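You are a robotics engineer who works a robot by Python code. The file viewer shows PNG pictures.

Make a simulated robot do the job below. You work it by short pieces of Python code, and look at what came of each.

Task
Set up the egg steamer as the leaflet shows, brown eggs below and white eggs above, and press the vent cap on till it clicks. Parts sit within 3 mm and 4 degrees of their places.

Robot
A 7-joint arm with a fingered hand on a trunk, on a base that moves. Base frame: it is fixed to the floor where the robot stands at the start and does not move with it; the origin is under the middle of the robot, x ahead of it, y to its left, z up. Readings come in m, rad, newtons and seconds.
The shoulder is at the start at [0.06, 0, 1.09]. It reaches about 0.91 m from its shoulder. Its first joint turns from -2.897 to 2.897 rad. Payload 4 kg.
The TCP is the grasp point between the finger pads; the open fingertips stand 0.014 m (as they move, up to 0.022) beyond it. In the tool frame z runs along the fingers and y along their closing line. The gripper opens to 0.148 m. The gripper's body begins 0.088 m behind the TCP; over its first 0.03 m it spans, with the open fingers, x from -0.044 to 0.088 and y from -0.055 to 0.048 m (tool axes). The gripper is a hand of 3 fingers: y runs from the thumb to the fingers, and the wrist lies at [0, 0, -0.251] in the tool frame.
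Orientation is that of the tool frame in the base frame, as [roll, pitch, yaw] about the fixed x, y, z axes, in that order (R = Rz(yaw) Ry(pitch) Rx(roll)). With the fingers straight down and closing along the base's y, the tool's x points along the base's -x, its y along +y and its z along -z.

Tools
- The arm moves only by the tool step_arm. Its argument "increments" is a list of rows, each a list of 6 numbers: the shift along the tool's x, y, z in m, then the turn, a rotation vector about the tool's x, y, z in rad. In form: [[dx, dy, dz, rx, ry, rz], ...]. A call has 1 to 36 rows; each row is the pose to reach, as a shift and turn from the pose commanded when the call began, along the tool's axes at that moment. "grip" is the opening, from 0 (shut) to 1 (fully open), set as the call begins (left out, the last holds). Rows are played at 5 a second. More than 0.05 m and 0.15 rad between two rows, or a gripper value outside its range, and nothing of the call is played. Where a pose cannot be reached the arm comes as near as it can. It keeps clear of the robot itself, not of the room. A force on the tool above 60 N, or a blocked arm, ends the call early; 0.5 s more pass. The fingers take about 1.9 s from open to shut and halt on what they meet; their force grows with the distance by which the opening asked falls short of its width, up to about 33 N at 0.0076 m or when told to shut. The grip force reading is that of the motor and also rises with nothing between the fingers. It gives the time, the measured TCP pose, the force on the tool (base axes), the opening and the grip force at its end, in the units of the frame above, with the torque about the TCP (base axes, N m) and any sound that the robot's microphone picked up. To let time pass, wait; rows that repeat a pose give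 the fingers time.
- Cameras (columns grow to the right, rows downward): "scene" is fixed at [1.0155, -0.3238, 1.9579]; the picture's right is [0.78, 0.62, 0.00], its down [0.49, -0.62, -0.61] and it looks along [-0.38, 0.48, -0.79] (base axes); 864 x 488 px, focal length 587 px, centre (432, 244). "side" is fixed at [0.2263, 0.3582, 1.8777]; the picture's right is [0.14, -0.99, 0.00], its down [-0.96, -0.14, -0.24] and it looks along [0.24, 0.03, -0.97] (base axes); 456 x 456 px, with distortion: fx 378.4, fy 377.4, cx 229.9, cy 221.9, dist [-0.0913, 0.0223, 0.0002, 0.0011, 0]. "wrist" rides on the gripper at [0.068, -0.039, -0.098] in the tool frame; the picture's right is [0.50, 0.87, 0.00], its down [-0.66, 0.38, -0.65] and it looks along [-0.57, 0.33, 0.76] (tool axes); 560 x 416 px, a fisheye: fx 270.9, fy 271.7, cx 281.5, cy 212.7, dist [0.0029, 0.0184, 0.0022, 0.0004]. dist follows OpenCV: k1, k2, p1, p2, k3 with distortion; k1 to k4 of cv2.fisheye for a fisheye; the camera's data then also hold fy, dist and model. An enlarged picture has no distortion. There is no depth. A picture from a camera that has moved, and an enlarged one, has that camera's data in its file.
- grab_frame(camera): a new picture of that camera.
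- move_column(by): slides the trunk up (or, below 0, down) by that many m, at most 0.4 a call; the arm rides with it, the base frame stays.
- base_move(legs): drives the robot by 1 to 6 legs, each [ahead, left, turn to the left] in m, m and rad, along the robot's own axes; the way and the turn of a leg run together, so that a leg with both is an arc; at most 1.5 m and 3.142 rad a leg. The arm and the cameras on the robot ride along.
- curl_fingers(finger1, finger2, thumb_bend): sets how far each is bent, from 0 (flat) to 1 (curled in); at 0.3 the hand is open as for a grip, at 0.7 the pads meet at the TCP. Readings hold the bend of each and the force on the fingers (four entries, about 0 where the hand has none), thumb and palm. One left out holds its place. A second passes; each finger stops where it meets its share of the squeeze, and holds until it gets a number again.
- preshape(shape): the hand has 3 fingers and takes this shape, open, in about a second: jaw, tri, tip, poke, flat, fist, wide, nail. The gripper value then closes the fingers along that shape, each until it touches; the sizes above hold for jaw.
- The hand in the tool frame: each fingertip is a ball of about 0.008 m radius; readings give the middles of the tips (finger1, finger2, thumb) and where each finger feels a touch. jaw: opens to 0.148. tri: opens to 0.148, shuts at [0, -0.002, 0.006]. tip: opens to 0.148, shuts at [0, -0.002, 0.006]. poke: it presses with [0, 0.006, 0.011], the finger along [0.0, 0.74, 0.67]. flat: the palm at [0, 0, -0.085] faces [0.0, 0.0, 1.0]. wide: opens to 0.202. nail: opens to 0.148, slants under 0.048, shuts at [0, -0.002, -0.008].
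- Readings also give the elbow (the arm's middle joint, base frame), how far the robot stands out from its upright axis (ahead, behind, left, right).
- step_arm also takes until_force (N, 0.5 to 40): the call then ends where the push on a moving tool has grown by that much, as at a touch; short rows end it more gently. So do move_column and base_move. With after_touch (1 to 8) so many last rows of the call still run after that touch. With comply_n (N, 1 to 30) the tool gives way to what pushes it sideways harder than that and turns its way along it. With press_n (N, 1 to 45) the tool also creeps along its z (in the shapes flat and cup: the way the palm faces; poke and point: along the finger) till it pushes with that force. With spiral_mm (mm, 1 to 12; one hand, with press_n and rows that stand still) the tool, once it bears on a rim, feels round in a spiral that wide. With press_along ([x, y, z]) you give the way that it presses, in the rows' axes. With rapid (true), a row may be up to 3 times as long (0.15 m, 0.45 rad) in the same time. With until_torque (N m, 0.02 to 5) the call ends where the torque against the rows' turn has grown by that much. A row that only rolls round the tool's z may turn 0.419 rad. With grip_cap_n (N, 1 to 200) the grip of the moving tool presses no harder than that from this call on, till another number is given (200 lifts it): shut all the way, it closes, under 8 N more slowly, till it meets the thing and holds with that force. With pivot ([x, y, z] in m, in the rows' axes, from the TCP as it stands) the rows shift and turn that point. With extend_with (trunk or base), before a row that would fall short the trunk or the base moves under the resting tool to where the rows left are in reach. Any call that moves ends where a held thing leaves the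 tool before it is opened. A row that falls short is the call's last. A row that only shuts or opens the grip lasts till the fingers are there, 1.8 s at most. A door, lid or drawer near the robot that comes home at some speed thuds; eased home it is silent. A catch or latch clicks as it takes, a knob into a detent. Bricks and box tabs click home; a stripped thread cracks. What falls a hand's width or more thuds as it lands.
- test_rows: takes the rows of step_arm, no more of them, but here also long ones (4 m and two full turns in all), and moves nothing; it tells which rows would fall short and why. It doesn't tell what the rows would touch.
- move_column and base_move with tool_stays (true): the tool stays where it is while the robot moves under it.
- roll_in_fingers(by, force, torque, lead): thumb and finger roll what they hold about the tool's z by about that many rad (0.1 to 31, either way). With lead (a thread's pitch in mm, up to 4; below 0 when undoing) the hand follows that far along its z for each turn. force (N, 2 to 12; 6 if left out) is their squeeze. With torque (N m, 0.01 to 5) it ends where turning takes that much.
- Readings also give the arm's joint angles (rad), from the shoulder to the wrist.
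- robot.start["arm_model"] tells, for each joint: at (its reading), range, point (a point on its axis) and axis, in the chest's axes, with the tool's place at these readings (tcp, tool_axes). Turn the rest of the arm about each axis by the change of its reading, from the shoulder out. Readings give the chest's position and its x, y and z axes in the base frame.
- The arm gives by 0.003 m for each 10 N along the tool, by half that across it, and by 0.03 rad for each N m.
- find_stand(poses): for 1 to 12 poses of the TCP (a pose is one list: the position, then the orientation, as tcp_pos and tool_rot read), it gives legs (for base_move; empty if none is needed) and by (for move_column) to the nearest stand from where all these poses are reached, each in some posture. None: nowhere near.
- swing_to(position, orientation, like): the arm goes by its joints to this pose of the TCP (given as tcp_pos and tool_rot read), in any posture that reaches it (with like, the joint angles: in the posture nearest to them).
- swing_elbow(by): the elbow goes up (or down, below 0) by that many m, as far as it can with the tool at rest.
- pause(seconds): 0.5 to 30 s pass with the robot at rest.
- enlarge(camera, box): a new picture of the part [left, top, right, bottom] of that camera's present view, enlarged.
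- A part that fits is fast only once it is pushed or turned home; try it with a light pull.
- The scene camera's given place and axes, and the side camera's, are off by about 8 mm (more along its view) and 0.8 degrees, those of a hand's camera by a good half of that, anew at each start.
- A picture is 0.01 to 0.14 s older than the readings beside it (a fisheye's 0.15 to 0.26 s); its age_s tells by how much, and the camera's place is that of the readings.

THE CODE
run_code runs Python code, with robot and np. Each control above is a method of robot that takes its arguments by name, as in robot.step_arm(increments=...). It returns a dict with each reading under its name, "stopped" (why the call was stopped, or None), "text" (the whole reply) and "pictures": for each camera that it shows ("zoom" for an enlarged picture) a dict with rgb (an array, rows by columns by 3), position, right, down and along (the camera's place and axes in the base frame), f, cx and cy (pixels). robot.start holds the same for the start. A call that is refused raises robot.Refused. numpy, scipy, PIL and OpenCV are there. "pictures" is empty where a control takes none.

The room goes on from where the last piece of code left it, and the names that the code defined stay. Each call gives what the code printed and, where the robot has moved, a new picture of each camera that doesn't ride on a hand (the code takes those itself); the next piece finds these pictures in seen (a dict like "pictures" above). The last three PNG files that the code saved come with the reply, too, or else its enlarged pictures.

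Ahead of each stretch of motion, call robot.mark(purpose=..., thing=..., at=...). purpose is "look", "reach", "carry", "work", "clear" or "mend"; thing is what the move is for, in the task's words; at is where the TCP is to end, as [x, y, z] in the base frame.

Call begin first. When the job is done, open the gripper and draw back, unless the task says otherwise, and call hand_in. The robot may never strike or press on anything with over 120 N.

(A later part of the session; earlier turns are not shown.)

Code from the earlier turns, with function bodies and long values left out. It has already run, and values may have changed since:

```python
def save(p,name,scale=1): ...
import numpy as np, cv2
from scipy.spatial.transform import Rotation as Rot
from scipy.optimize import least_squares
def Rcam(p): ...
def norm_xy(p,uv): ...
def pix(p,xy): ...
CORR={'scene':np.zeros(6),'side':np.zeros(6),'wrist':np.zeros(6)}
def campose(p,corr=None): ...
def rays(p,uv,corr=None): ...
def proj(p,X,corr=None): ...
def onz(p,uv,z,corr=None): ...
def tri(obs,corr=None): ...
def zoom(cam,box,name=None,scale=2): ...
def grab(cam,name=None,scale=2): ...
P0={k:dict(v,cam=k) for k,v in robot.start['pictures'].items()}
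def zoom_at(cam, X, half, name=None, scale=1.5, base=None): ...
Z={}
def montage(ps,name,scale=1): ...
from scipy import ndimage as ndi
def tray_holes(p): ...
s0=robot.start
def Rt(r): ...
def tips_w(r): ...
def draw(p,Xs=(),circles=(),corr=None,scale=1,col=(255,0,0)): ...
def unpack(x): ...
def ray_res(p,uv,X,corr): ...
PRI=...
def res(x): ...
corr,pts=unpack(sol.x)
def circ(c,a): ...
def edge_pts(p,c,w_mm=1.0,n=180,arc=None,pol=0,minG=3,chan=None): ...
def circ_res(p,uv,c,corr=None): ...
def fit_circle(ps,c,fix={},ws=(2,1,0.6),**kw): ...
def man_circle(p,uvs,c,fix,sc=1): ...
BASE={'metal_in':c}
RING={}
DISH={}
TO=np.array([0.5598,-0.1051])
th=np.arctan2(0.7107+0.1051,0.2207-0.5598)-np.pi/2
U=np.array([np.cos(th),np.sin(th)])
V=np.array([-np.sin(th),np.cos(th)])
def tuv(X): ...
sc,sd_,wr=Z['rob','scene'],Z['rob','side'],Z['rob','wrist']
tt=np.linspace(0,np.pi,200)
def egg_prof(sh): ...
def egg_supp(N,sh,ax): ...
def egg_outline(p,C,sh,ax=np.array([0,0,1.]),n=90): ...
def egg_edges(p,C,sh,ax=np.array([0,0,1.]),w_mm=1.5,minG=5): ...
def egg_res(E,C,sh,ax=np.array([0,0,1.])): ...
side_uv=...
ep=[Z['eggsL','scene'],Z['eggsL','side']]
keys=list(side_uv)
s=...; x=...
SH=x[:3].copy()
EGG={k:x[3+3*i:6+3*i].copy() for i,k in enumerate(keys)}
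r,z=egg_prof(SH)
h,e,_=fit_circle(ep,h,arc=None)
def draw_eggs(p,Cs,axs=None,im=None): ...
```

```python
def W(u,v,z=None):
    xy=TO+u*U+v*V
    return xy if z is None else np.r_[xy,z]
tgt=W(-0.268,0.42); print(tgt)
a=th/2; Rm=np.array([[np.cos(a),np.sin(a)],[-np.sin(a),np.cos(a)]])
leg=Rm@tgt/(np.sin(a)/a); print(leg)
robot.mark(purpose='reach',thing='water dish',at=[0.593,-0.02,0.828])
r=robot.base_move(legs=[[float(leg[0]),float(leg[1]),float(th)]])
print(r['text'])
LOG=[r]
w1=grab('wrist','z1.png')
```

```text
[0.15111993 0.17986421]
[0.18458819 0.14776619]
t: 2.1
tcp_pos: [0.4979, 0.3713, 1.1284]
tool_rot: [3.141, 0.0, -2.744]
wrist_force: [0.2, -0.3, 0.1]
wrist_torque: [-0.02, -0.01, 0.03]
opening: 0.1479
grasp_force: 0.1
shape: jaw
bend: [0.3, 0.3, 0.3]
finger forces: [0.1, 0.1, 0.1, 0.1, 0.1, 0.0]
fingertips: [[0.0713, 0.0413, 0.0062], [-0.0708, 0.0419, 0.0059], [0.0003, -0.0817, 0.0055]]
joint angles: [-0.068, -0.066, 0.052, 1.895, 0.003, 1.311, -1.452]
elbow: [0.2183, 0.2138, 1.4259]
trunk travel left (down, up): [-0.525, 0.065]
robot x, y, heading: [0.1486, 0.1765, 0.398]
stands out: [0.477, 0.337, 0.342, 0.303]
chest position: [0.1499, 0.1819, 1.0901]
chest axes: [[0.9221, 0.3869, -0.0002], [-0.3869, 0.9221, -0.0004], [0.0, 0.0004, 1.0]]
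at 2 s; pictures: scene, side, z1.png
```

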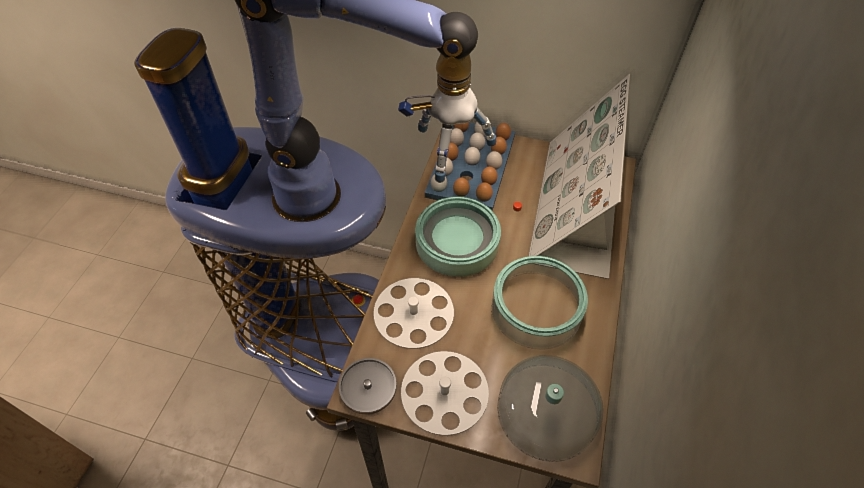

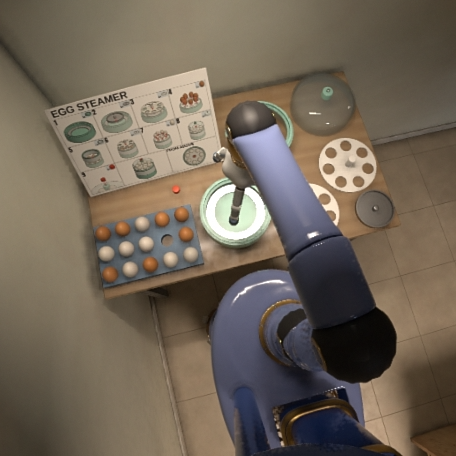

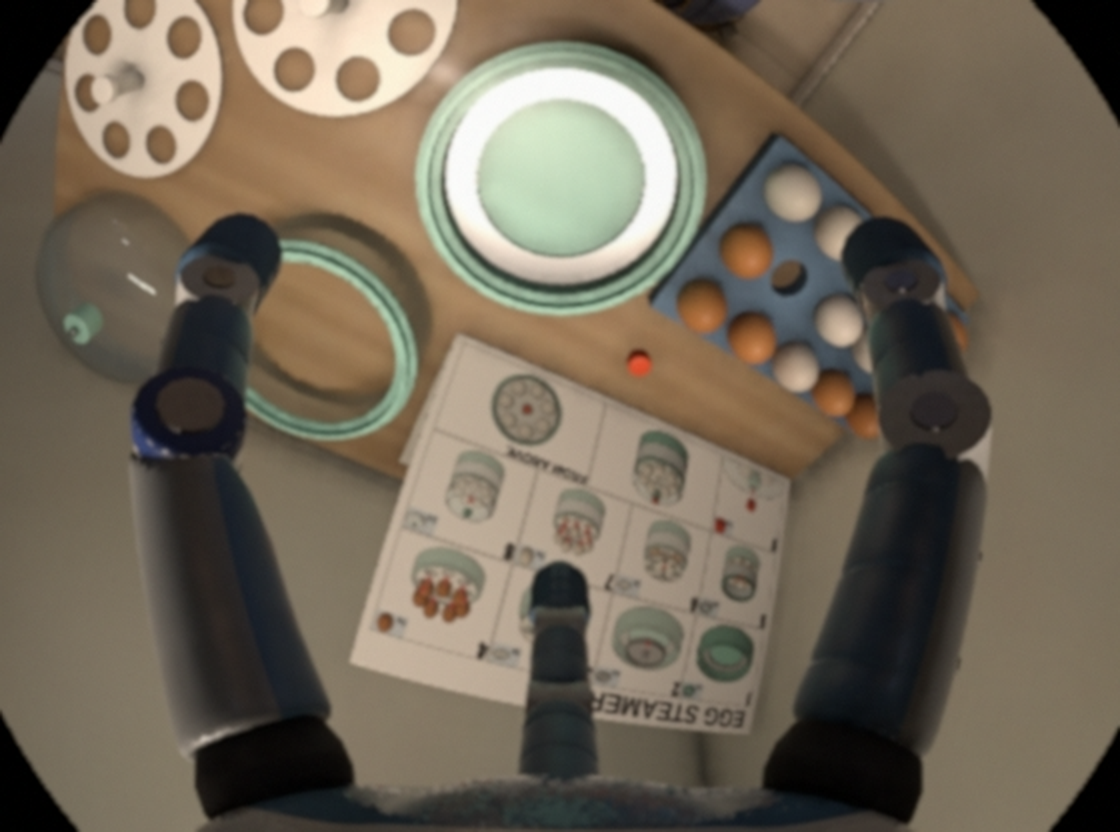

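```python
def relcam(p,r):
    R=Rt(r);return (R.T@(p['position']-np.array(r['tcp_pos']))).round(4),(R.T@Rcam(p)).round(4)
print(relcam(P0['wrist'],s0));print(relcam(w1,r));print(r['tcp_pos'],r['tool_rot'])
L1=zoom('wrist',[180,160,330,340],'z1.png',2.5)
L2=zoom('wrist',[270,200,400,360],'z2.png',2.5)
Z['base1','wrist']=zoom('wrist',[200,10,365,170])
Z['ring1','wrist']=zoom('wrist',[90,100,220,230])
Z['eggs1','wrist']=zoom('wrist',[310,60,470,220])
montage([draw(Z['base1','wrist'],circles=BASE.values()),draw(Z['ring1','wrist'],circles=RING.values()),draw_eggs(Z['eggs1','wrist'],EGG.values())],'z3.png')
```

```text
(array([ 0.0667, -0.0396, -0.0997]), array([[ 0.5012, -0.6549, -0.5656],
       [ 0.8653,  0.3783,  0.3288],
       [-0.0013, -0.6542,  0.7563]]))
(array([ 0.0669, -0.0393, -0.1005]), array([[ 5.014e-01, -6.551e-01, -5.651e-01],
       [ 8.652e-01,  3.796e-01,  3.277e-01],
       [-2.000e-04, -6.533e-01,  7.571e-01]]))
[0.4979, 0.3713, 1.1284] [3.141, 0.0, -2.744]
at 2 s; pictures: z1.png, z2.png, z3.png
```

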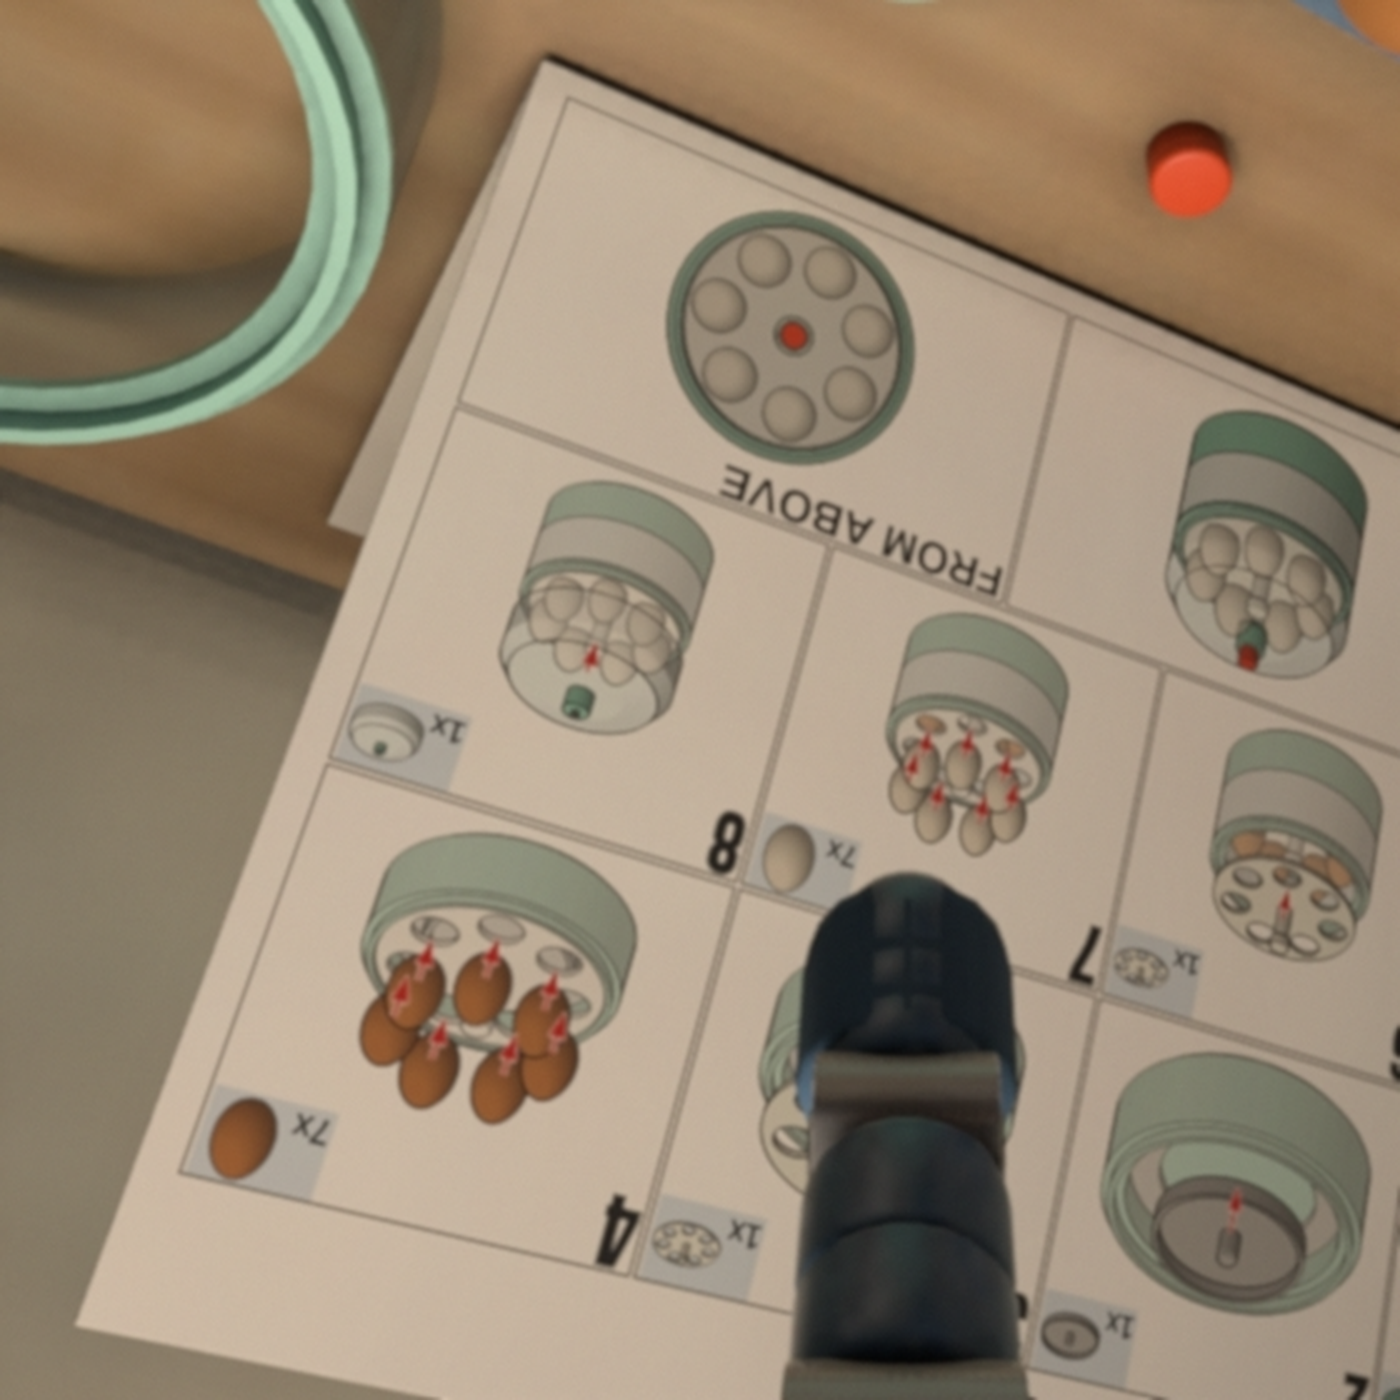

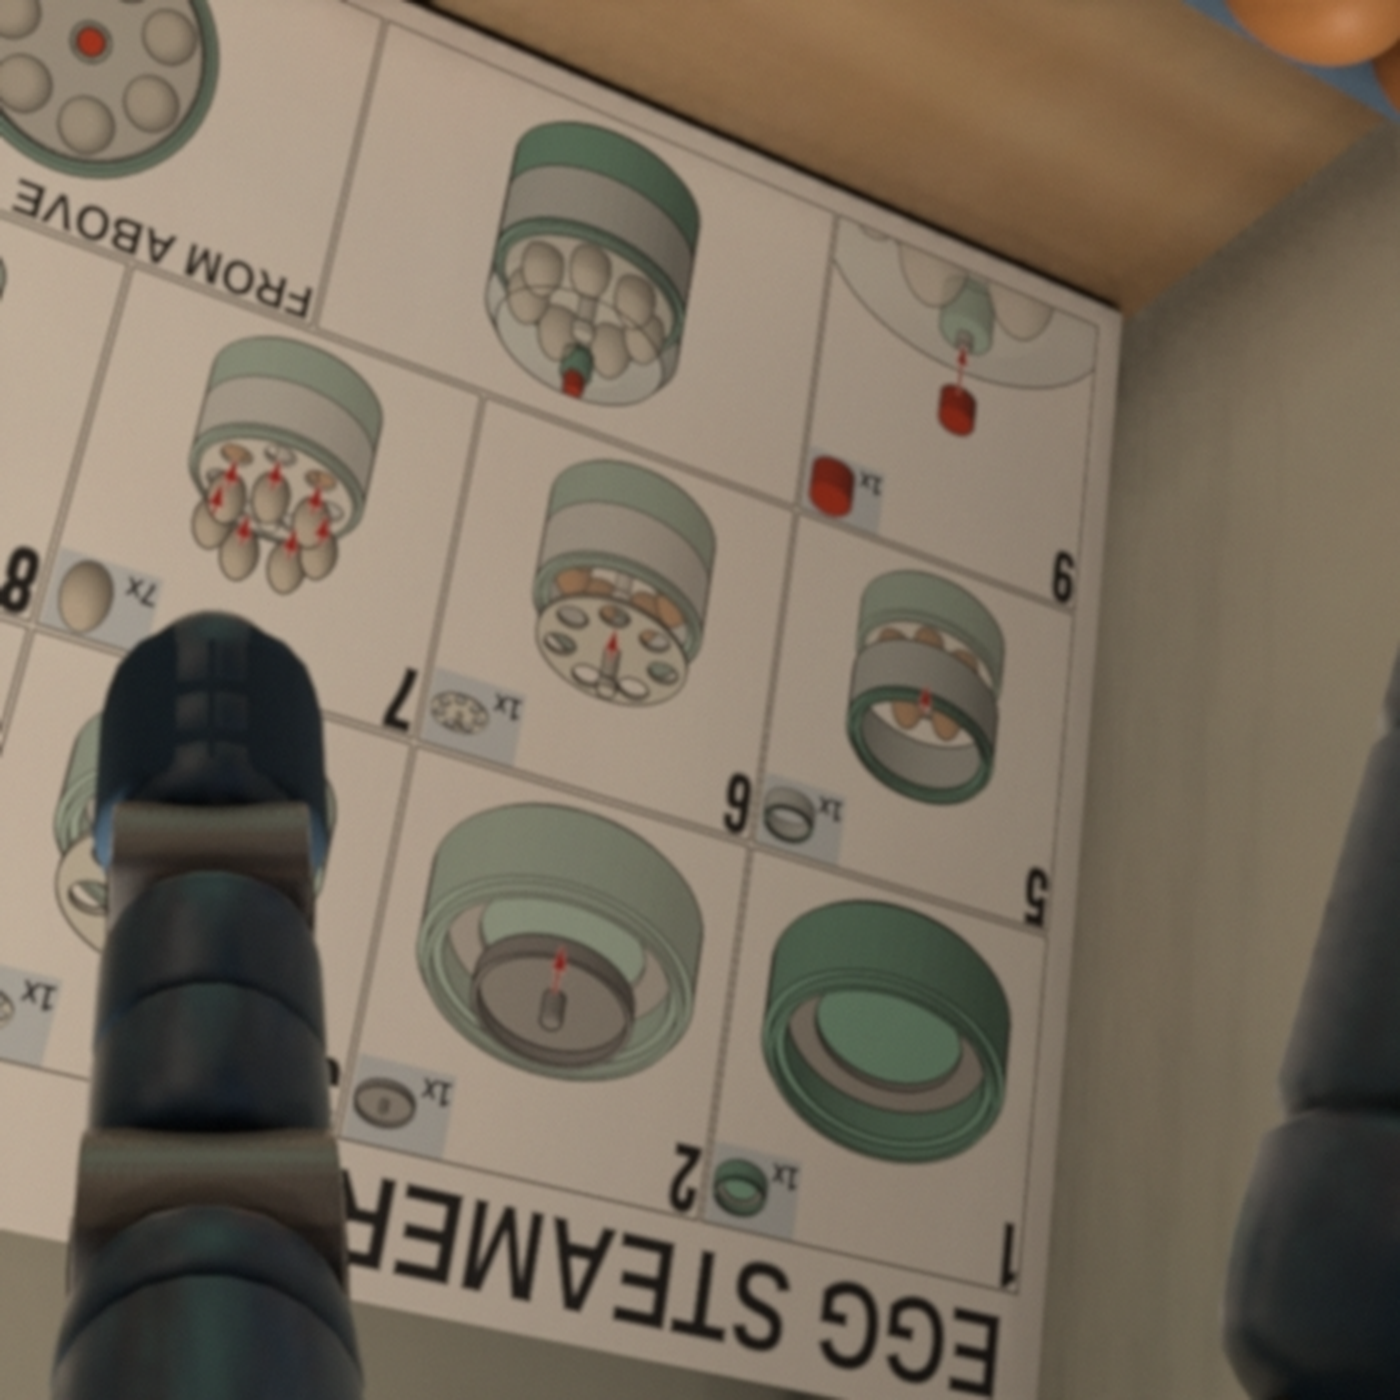

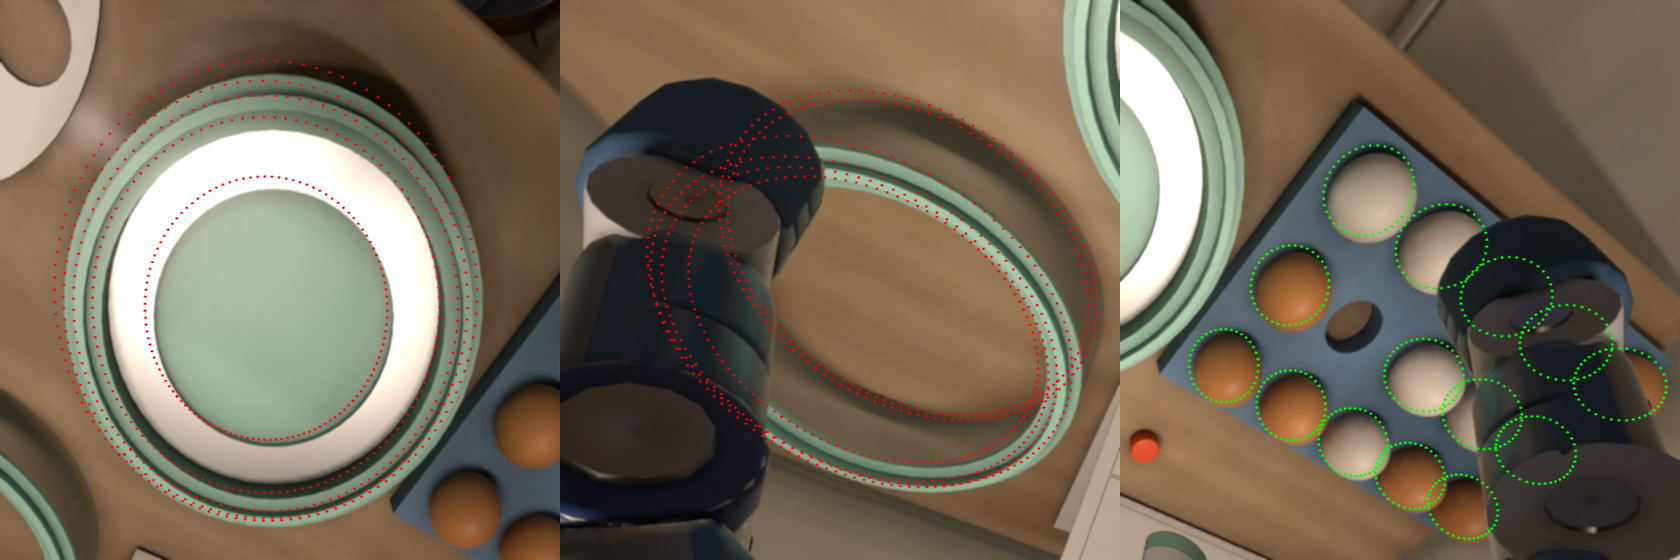

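```python
Z['trays1','wrist']=zoom('wrist',[20,0,240,110])
def tray_circles(x,y,z,ph,sc=1):
    return [np.array([x,y,z,0.0889*sc])]+[np.array([x+0.0623*sc*np.cos(ph+i*2*np.pi/7),y+0.0623*sc*np.sin(ph+i*2*np.pi/7),z,0.01805*sc]) for i in range(7)]
MAP={'base':[BASE[k] for k in ['metal_in','lip_out','lip_in','ledge_in','ledge_out']],
     'ring':[RING[k] for k in ['ledge_in','lip_out','lip_in','ledge_out']],
     'dish':[DISH['out'],DISH['in']],
     'trayA':tray_circles(0.5547,0.1721,0.8115,0.1711),'trayB':tray_circles(0.723,0.069,0.8115,0.1713)}
def with_corr(c):
    class _C:
        def __enter__(s): s.old=CORR['wrist'].copy();CORR['wrist']=np.array(c)
        def __exit__(s,*a): CORR['wrist']=s.old
    return _C()
def pnp(ps,circles,eggs=(),c0=None,ws=(2,1,0.7),prior=(0.01,0.02)):
    c=(CORR['wrist'] if c0 is None else c0).copy();cin=c.copy()
    for w in ws:
        with with_corr(c):
            E=[(p,cc,edge_pts(p,cc,w,n=int(np.clip(cc[3]*1200,30,120)),minG=6)) for p in ps for cc in circles]
            E=[(norm_xy(p,uv),cc) for p,cc,uv in E if len(uv)>5]
            GE=[]
            o,R=campose(ps[0])
            for p in ps:
                for C in eggs:
                    o_,N=egg_edges(p,C,SH,w_mm=w)
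                    if len(N)>5: GE.append((N@R,C))
        def f(c):
            o,R=campose(ps[0],{'wrist':c});out=[]
            for xy,cc in E:
                d=np.c_[xy,np.ones(len(xy))]@R.T;X=o+d*((cc[2]-o[2])/d[:,2])[:,None]
                out.append((np.hypot(X[:,0]-cc[0],X[:,1]-cc[1])-cc[3])*1000)
            for N,C in GE: out.append(egg_res([(o,N@R.T)],C,SH))
            out.append((c-cin)/np.r_[[prior[0]]*3,[prior[1]]*3]*0.2)
            return np.concatenate(out)
        s=least_squares(f,c,loss='cauchy',f_scale=max(0.2,w/4),x_scale=[.001]*3+[.003]*3);c=s.x
    return c,float(np.median(np.abs(s.fun))),len(s.fun)
v1=[Z[k,'wrist'] for k in ['base1','ring1','eggs1','trays1']]
c1,e,n=pnp(v1,[MAP['base'][0],MAP['trayA'][0],MAP['trayB'][0]],[EGG[k] for k in [(0,4),(1,4),(2,4),(2,3),(1,2),(2,2)]],ws=(8,5,3,2));print(c1,e,n)
allc=sum(MAP.values(),[])
c1,e,n=pnp(v1,allc,[EGG[k] for k in [(0,4),(1,4),(2,4),(2,3),(1,2),(2,2)]],c1,ws=(1.5,1,0.7));print(c1,e,n)
v0=[Z[k,'wrist'] for k in ['dish','trayA','trayB','baseL','ring']]
c0,e,n=pnp(v0,allc,ws=(1.5,1,0.7));print(c0,e,n)
with with_corr(c1): montage([draw(p,circles=allc) for p in (v1[0],v1[1],v1[3])],'z1.png')
```

```text
[-0.00199943 -0.00513554 -0.00533143 -0.00292608 -0.00254652 -0.00077014] 0.1679172182273061 964
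[-0.00195031 -0.00437296 -0.00478133 -0.00082309 -0.00246516 -0.00090873] 0.15261516835859967 2531
[ 0.00152764 -0.00156599 -0.00169657 -0.00069967 -0.00210813 -0.00189923] 0.11675764688380552 1853
at 2 s; pictures: z1.png
```

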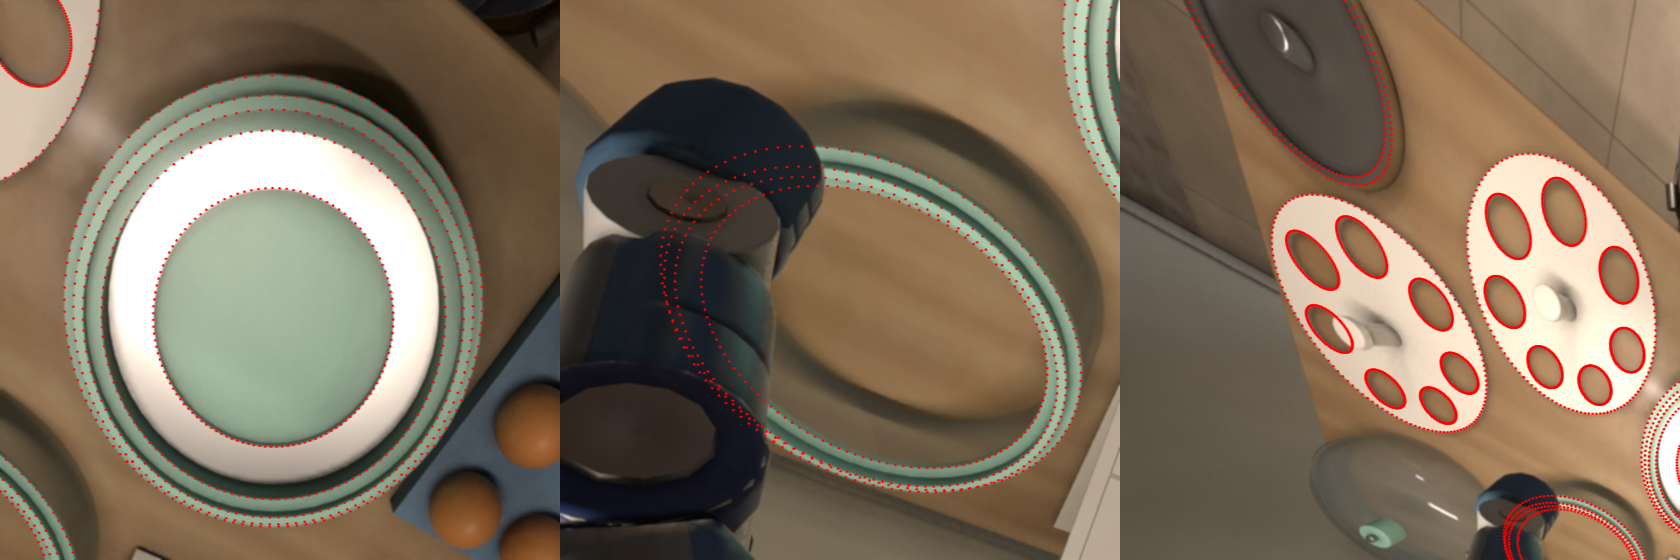

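```python
VIEWS=[]
def add_view(p,c,sig=1.0):
    o,R=campose(p,{'wrist':c});VIEWS.append(dict(p={k:v for k,v in p.items() if k!='rgb'},o=o,R=R,sig=sig))
add_view(v0[0],c0);add_view(v1[0],c1)
XC=np.array([0.55,0.35,0.85])
def sim(x,X): return XC+(1+x[4])*(np.asarray(X)-XC)@Rot.from_rotvec([0,0,x[3]]).as_matrix().T+x[:3]
def corr_of(p,o,R):
    R0=Rcam(p);return np.r_[R0.T@(o-p['position']),Rot.from_matrix(R0.T@R).as_rotvec()]
EXTRA=[]
def calib(verbose=True):
    def f(x):
        Rz=Rot.from_rotvec([0,0,x[3]]).as_matrix();h=x[5:11];out=[]
        for v in VIEWS: out.append((corr_of(v['p'],sim(x,v['o']),Rz@v['R'])-h)/np.r_[[.0005]*3,[.0012]*3]/v['sig'])
        out.append(h/PRI['wrist'])
        for c in ['scene','side']:
            o,R=campose(P0[c]);out.append(corr_of(P0[c],sim(x,o),Rz@R)/(PRI[c]*1.3))
        for g in EXTRA: out.append(g(x))
        return np.concatenate(out)
    s=least_squares(f,np.r_[np.zeros(5),CORR['wrist']],x_scale=0.001)
    sd=np.sqrt(np.diag(np.linalg.inv(s.jac.T@s.jac)))
    if verbose:
        print('sim',(s.x[:5]*1000).round(2),'+-',(sd[:5]*1000).round(2));print('handeye',(s.x[5:]*1000).round(2),'+-',(sd[5:]*1000).round(2))
        print(s.fun[:6*len(VIEWS)].reshape(-1,6).round(1));print(s.fun[6*len(VIEWS):].round(1))
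    return s.x
xs=calib()
```

```text
sim [ 2.53  3.64 -6.77  3.   16.73] +- [2.66 2.3  3.56 2.62 3.35]
handeye [-1.02 -2.82 -2.57 -0.74 -0.31 -3.58] +- [2.29 2.33 3.01 0.84 1.87 2.11]
[[ 0.3 -0.5  0.3  0.   0.1 -0.5]
 [-0.4  0.3 -0.4 -0.1 -0.2  0.3]]
[-0.3 -0.9 -0.6 -0.1 -0.1 -0.7 -0.   0.   0.3 -1.  -0.7 -0.7 -0.4 -0.4
 -1.   0.  -0.2 -0.8]
at 2 s; pictures: none, as the robot has not moved
```

```python
PT={'dishtop':np.array([0.5934,-0.0204,0.8276]),'Atop':pts['Atop'].copy(),'Btop':pts['Btop'].copy(),'lidpin':pts['lidpin'].copy(),'captop':pts['captop'].copy(),
    'table':np.array([0.55,0.35,0.8074]),'corner1':W(0,0.003,0.807),'wall':W(0.1,0.903,0.9),'wall2':W(-0.5,0.903,0.9),'backwall':W(0.56,0.1,0.9),'recess':np.array([0.5141,0.3847,0.8385]),
    'cartonhole':np.array([0.4065,0.5651,0.8263])}
SC=1.0
def apply_sim(x):
    global SC,SH,th,U,V,TO
    Rz=Rot.from_rotvec([0,0,x[3]]).as_matrix()
    for k in MAP: MAP[k]=[np.r_[sim(x,c[:3]),c[3]*(1+x[4])] for c in MAP[k]]
    for D in (PT,EGG):
        for k in D: D[k]=sim(x,D[k])
    for v in VIEWS: v['o']=sim(x,v['o']);v['R']=Rz@v['R']
    for c in ['scene','side']:
        o,R=campose(P0[c]);CORR[c]=corr_of(P0[c],sim(x,o),Rz@R)
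    CORR['wrist']=x[5:11].copy();SC*=1+x[4];SH=SH*np.r_[1+x[4],1+x[4],1]
    TO=sim(x,np.r_[TO,0.8])[:2];th+=x[3];U=np.array([np.cos(th),np.sin(th)]);V=np.array([-np.sin(th),np.cos(th)])
apply_sim(xs)
def Rdown(psi): return Rot.from_rotvec([0,0,psi]).as_matrix()@np.diag([-1.,1,-1])
def psi_of(R): return np.arctan2(-R[1,0],-R[0,0])
ST={'r':r}
def cur(): r=ST['r'];return np.array(r['tcp_pos']),Rt(r)
def path(wps,blend=0.04,vmax=0.045,wmax=0.13,acc=0.018,vend=None,start=None):
    """wps: list of (pos,R or None); returns list of (pos,R) rows with rounded corners and eased ends"""
    p0,R0=start or cur();Ps=[p0];Rs=[R0]
    for p,R in wps: Ps.append(np.array(p,float));Rs.append(Rs[-1] if R is None else R)
    rv=[np.zeros(3)]+[None]*(len(Ps)-1)
    for i in range(1,len(Ps)):
        w=Rot.from_matrix(Rs[i]@R0.T).as_rotvec();a=np.linalg.norm(w)
        if a>1e-6:
            w2=w*(1-2*np.pi/a)
            if np.linalg.norm(w2-rv[i-1])<np.linalg.norm(w-rv[i-1]): w=w2
        rv[i]=w
    Q=[np.r_[p,w] for p,w in zip(Ps,rv)];k=vmax/wmax
    dist=lambda a,b:max(np.linalg.norm(a[:3]-b[:3]),k*np.linalg.norm(a[3:]-b[3:]),1e-9)
    bl=blend if hasattr(blend,'__len__') else [blend]*len(Q)
    pts_=[Q[0]]
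    for i in range(1,len(Q)-1):
        b=bl[i-1]
        fa=min(b/dist(Q[i],Q[i-1]),0.5 if i>1 else 1.0);fb=min(b/dist(Q[i],Q[i+1]),0.5 if i<len(Q)-2 else 1.0)
        A=Q[i]+fa*(Q[i-1]-Q[i]);Bq=Q[i]+fb*(Q[i+1]-Q[i])
        pts_+=[(1-t)**2*A+2*t*(1-t)*Q[i]+t*t*Bq for t in np.linspace(0,1,15)]
    pts_.append(Q[-1]);pts_=np.array(pts_)
    S=np.r_[0,np.cumsum([dist(a,b) for a,b in zip(pts_[:-1],pts_[1:])])];L=S[-1]
    ss=np.linspace(0,L,400);a0=acc*0.3
    vv=np.minimum(vmax,np.minimum(np.sqrt(a0**2+2*acc*ss),np.sqrt((vend or a0*0.5)**2+2*acc*0.6*(L-ss))))
    tt_=np.r_[0,np.cumsum(np.diff(ss)/(0.5*(vv[1:]+vv[:-1])))];n=max(1,int(np.ceil(tt_[-1])))
    sn=np.interp(np.linspace(0,tt_[-1],n+1)[1:],tt_,ss)
    out=np.array([np.interp(sn,S,pts_[:,j]) for j in range(6)]).T
    return [(q[:3],Rot.from_rotvec(q[3:]).as_matrix()@R0) for q in out]
def to_rows(poses,start=None):
    p0,R0=start or cur()
    return [[float(v) for v in np.r_[R0.T@(p-p0),Rot.from_matrix(R0.T@R).as_rotvec()]] for p,R in poses]
def brief(r):
    s=f"t={r['t']} tcp={r['tcp_pos']} rot={r['tool_rot']} F={r['wrist_force']} open={r['opening']} gf={r['grasp_force']} ff={r['finger forces']} stop={r['stopped']}"
    known=('t:','tcp_pos','tool_rot','wrist_force','wrist_torque','opening','grasp_force','shape','bend','finger forces','fingertips','joint angles','elbow','trunk travel','robot x','stands out','chest')
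    ex=[l for l in r['text'].split('\n') if l.strip() and not l.startswith(known)]
    print(s,*ex,sep='\n   ')
def run(poses,quiet=False,**kw):
    rows=to_rows(poses);assert len(rows)<=36,len(rows)
    r=robot.step_arm(increments=rows,**kw);ST['r']=r;LOG.append(r)
    if not quiet: brief(r)
    return r
def test(poses):
    t=robot.test_rows(increments=to_rows(poses));print(t['text']);return t
for k in PT: print(k,PT[k].round(4))
psi=th-0.35
hov=PT['dishtop']+[0,0,0.06]
pl=path([(hov+[0,0,0.06],Rdown(psi)),(hov,None)],blend=0.06);print(len(pl))
test(pl)
robot.mark(purpose='reach',thing='water dish',at=list(map(float,PT['dishtop'])))
r=run(pl,grip=0.28);print(r['fingertips'],r['joint angles'],r['bend'])
w2=grab('wrist','z1.png')
```

```text
dishtop [ 0.5978 -0.0228  0.8205]
Atop [0.5579 0.1728 0.8499]
Btop [0.7293 0.0686 0.8499]
lidpin [0.916  0.1687 0.9021]
captop [0.566  0.5772 0.8128]
table [0.5525 0.3536 0.7999]
corner1 [ 0.5627 -0.1062  0.7995]
wall [0.3027 0.777  0.8941]
wall2 [-0.2599  0.5411  0.8941]
backwall [1.0497 0.2048 0.8941]
recess [0.5159 0.3888 0.8315]
cartonhole [0.406  0.5719 0.8191]
14
every row is in reach
fingertips at the last pose, as now bent (base frame): [[0.525, 0.015, 0.876], [0.666, 0.021, 0.876], [0.601, -0.105, 0.876]]
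t=5.4 tcp=[0.5961, -0.0244, 0.8813] rot=[-3.139, -0.004, -3.092] F=[-0.7, 0.1, 0.3] open=0.0423 gf=0.1 ff=[0.0, 0.0, 0.1, 0.1, 0.0, 0.1] stop=None
   joints allow a turn about the tool's z of: [6.109, -1.745]
[[0.0255, 0.0148, 0.006], [-0.0247, 0.0136, 0.0063], [-0.0001, -0.0296, 0.0065]] [0.658, 0.599, -0.337, 1.855, 0.276, 0.735, -2.37] [0.59, 0.59, 0.58]
at 5 s; pictures: scene, side, z1.png
```

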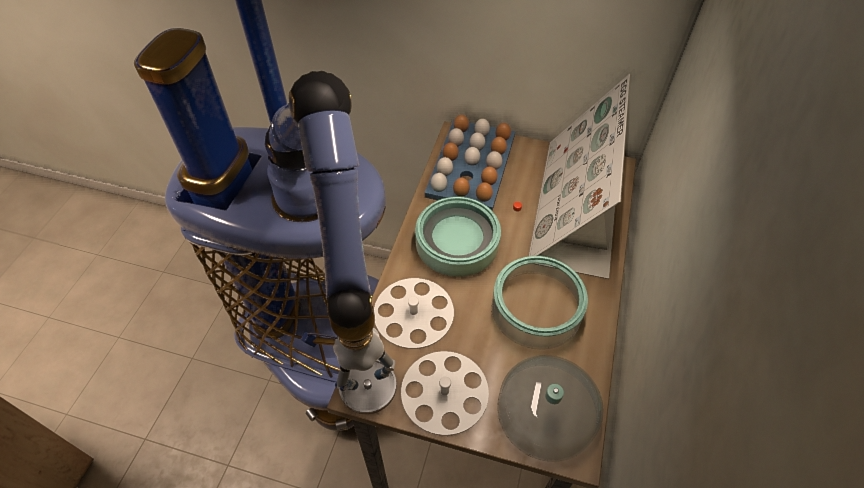

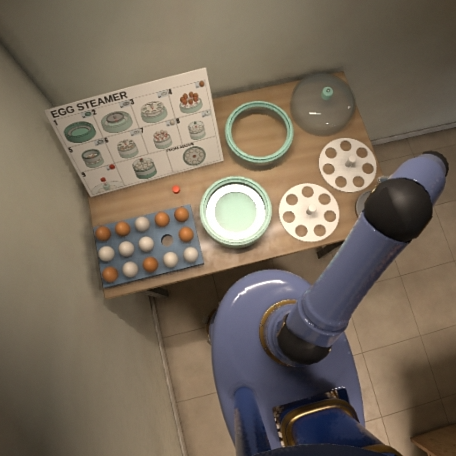

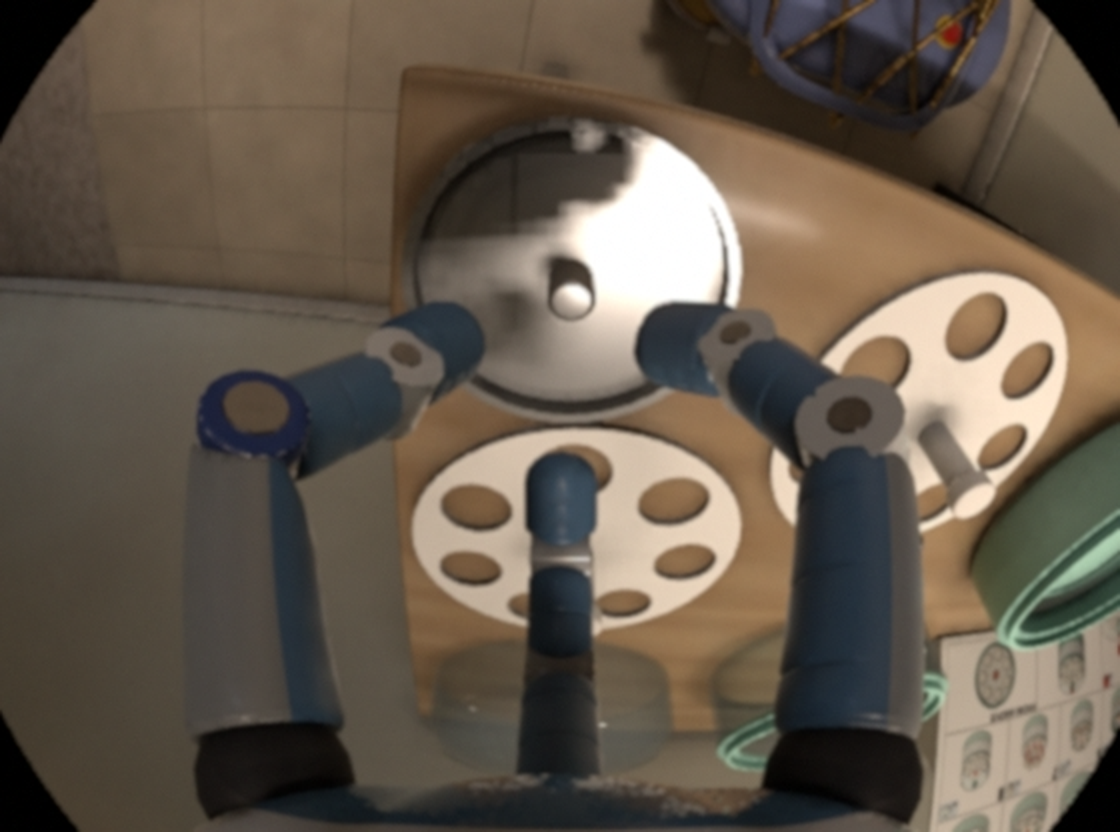

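```python
v2=[zoom('wrist',[190,50,380,215]),zoom('wrist',[195,205,380,325]),zoom('wrist',[380,125,545,275])]
cs=MAP['dish']+MAP['trayA']+MAP['trayB']
c2,e,n=pnp(v2,MAP['trayA']+MAP['trayB'],ws=(5,3,2));print(c2,e,n)
c2,e,n=pnp(v2,cs,c0=c2,ws=(1.5,1,0.7));print(c2,e,n)
with with_corr(c2): montage([draw(p,circles=cs) for p in v2],'z1.png')
add_view(v2[0],c2);xs=calib()
p=zoom_at('scene',cur()[0]+[0,0,0.02],0.09,'z2.png',2)
print(relcam(w2,r))
```

```text
[-0.00204032 -0.00316036 -0.00189429 -0.00034185  0.00232154 -0.0031231 ] 0.1001455632365228 520
[-0.00208292 -0.00314778 -0.00186994 -0.00032108  0.0024432  -0.00318062] 0.10333168159966724 639
sim [-1.68  0.44  1.36  0.18 -2.82] +- [1.88 2.03 3.2  1.97 1.65]
handeye [ 0.39 -2.83 -2.94 -0.61  0.7  -3.58] +- [1.79 2.26 2.82 0.69 1.44 1.62]
[[ 0.9 -0.3  0.4 -0.1 -0.6 -0.6]
 [-0.3  0.1 -0.6 -0.2 -0.9  0.2]
 [-0.5  0.   0.1  0.2  1.5  0.2]]
[ 0.1 -0.9 -0.7 -0.1  0.1 -0.7 -0.1 -0.3  0.6 -1.  -0.7 -0.7 -0.5 -0.2
 -0.9  0.  -0.2 -0.8]
(array([ 0.0669, -0.0393, -0.0987]), array([[ 4.998e-01, -6.550e-01, -5.667e-01],
       [ 8.662e-01,  3.781e-01,  3.268e-01],
       [ 2.000e-04, -6.542e-01,  7.563e-01]]))
at 5 s; pictures: z1.png, z2.png
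```

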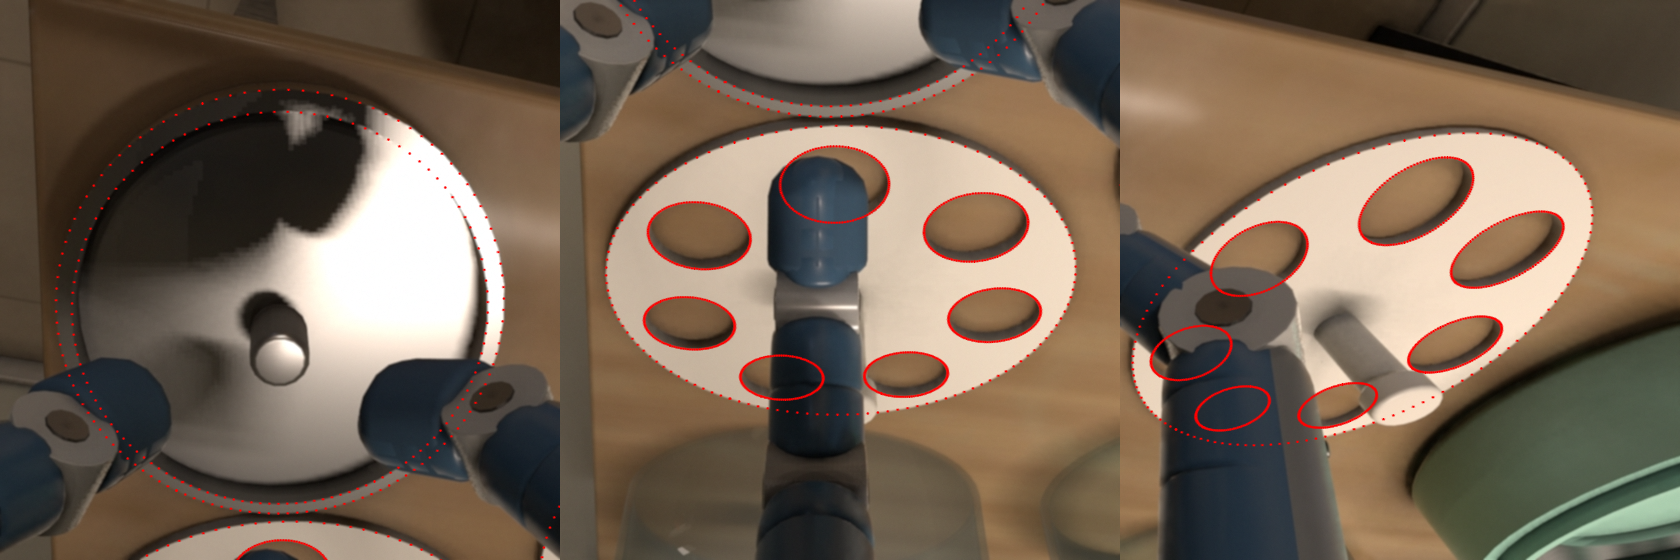

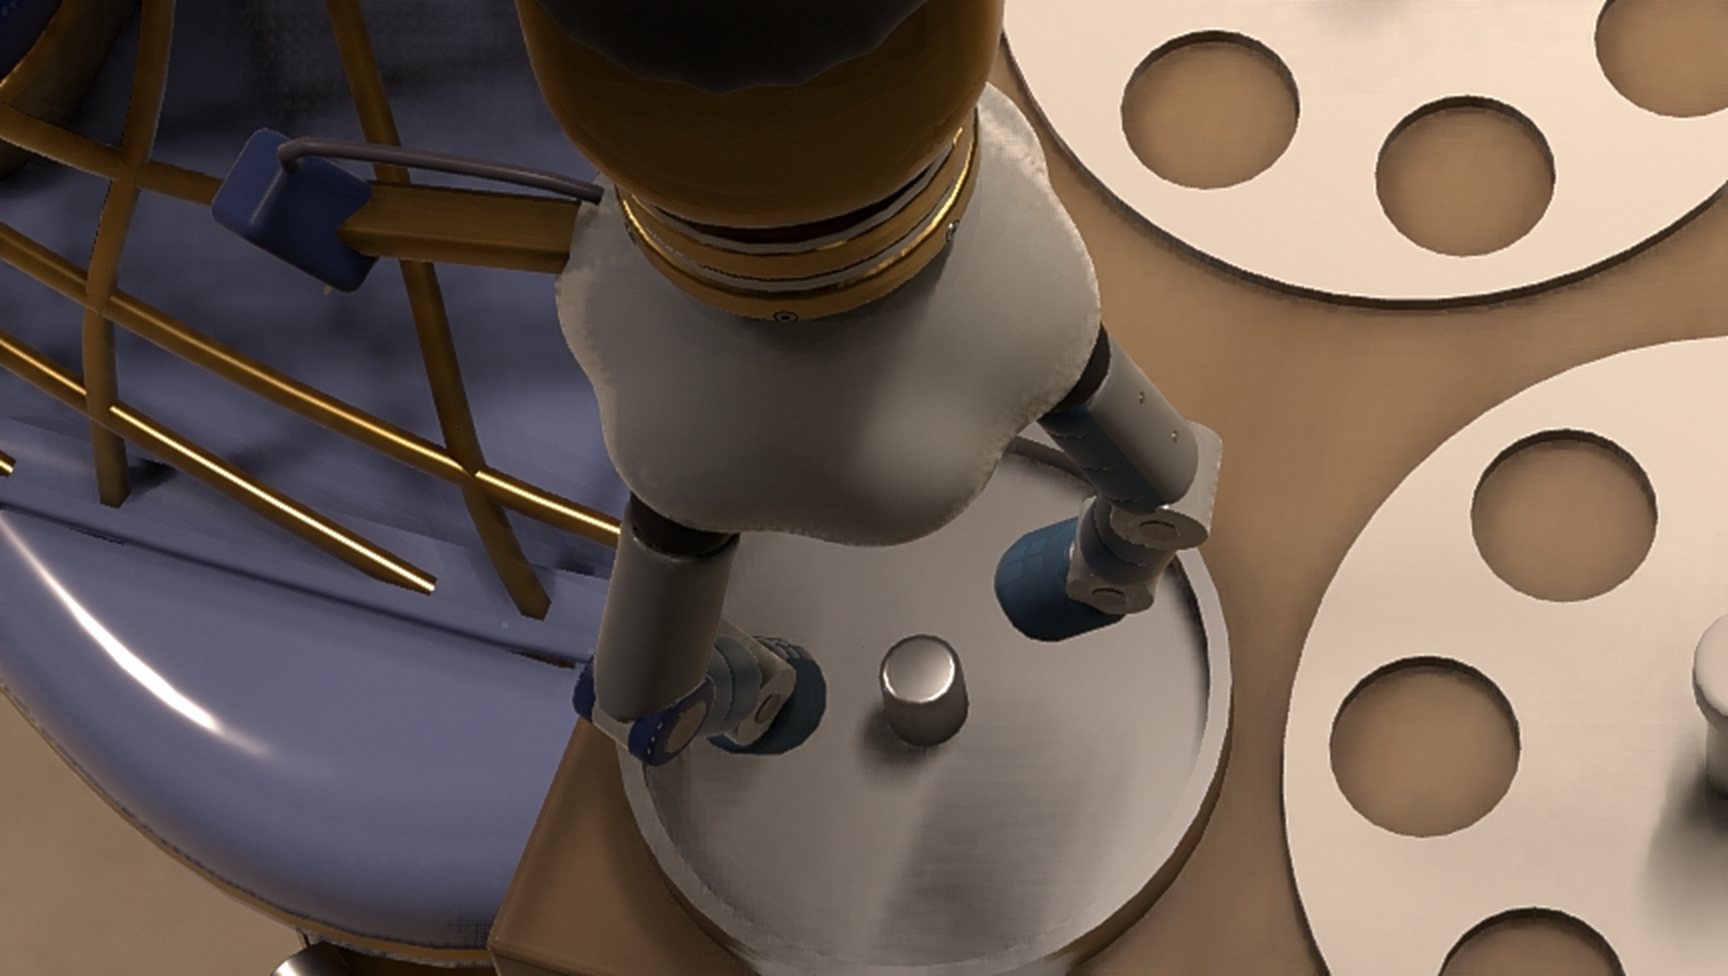

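```python
apply_sim(xs)
Hs=p;r2=r
HL=zoom('wrist',[90,140,250,250]);HR=zoom('wrist',[310,140,470,250]);HM=zoom('wrist',[220,210,340,400])
save(HL,'z1.png',2);save(HR,'z2.png',2);save(HM,'z3.png',2)
```

```text
at 5 s; pictures: z1.png, z2.png, z3.png
```

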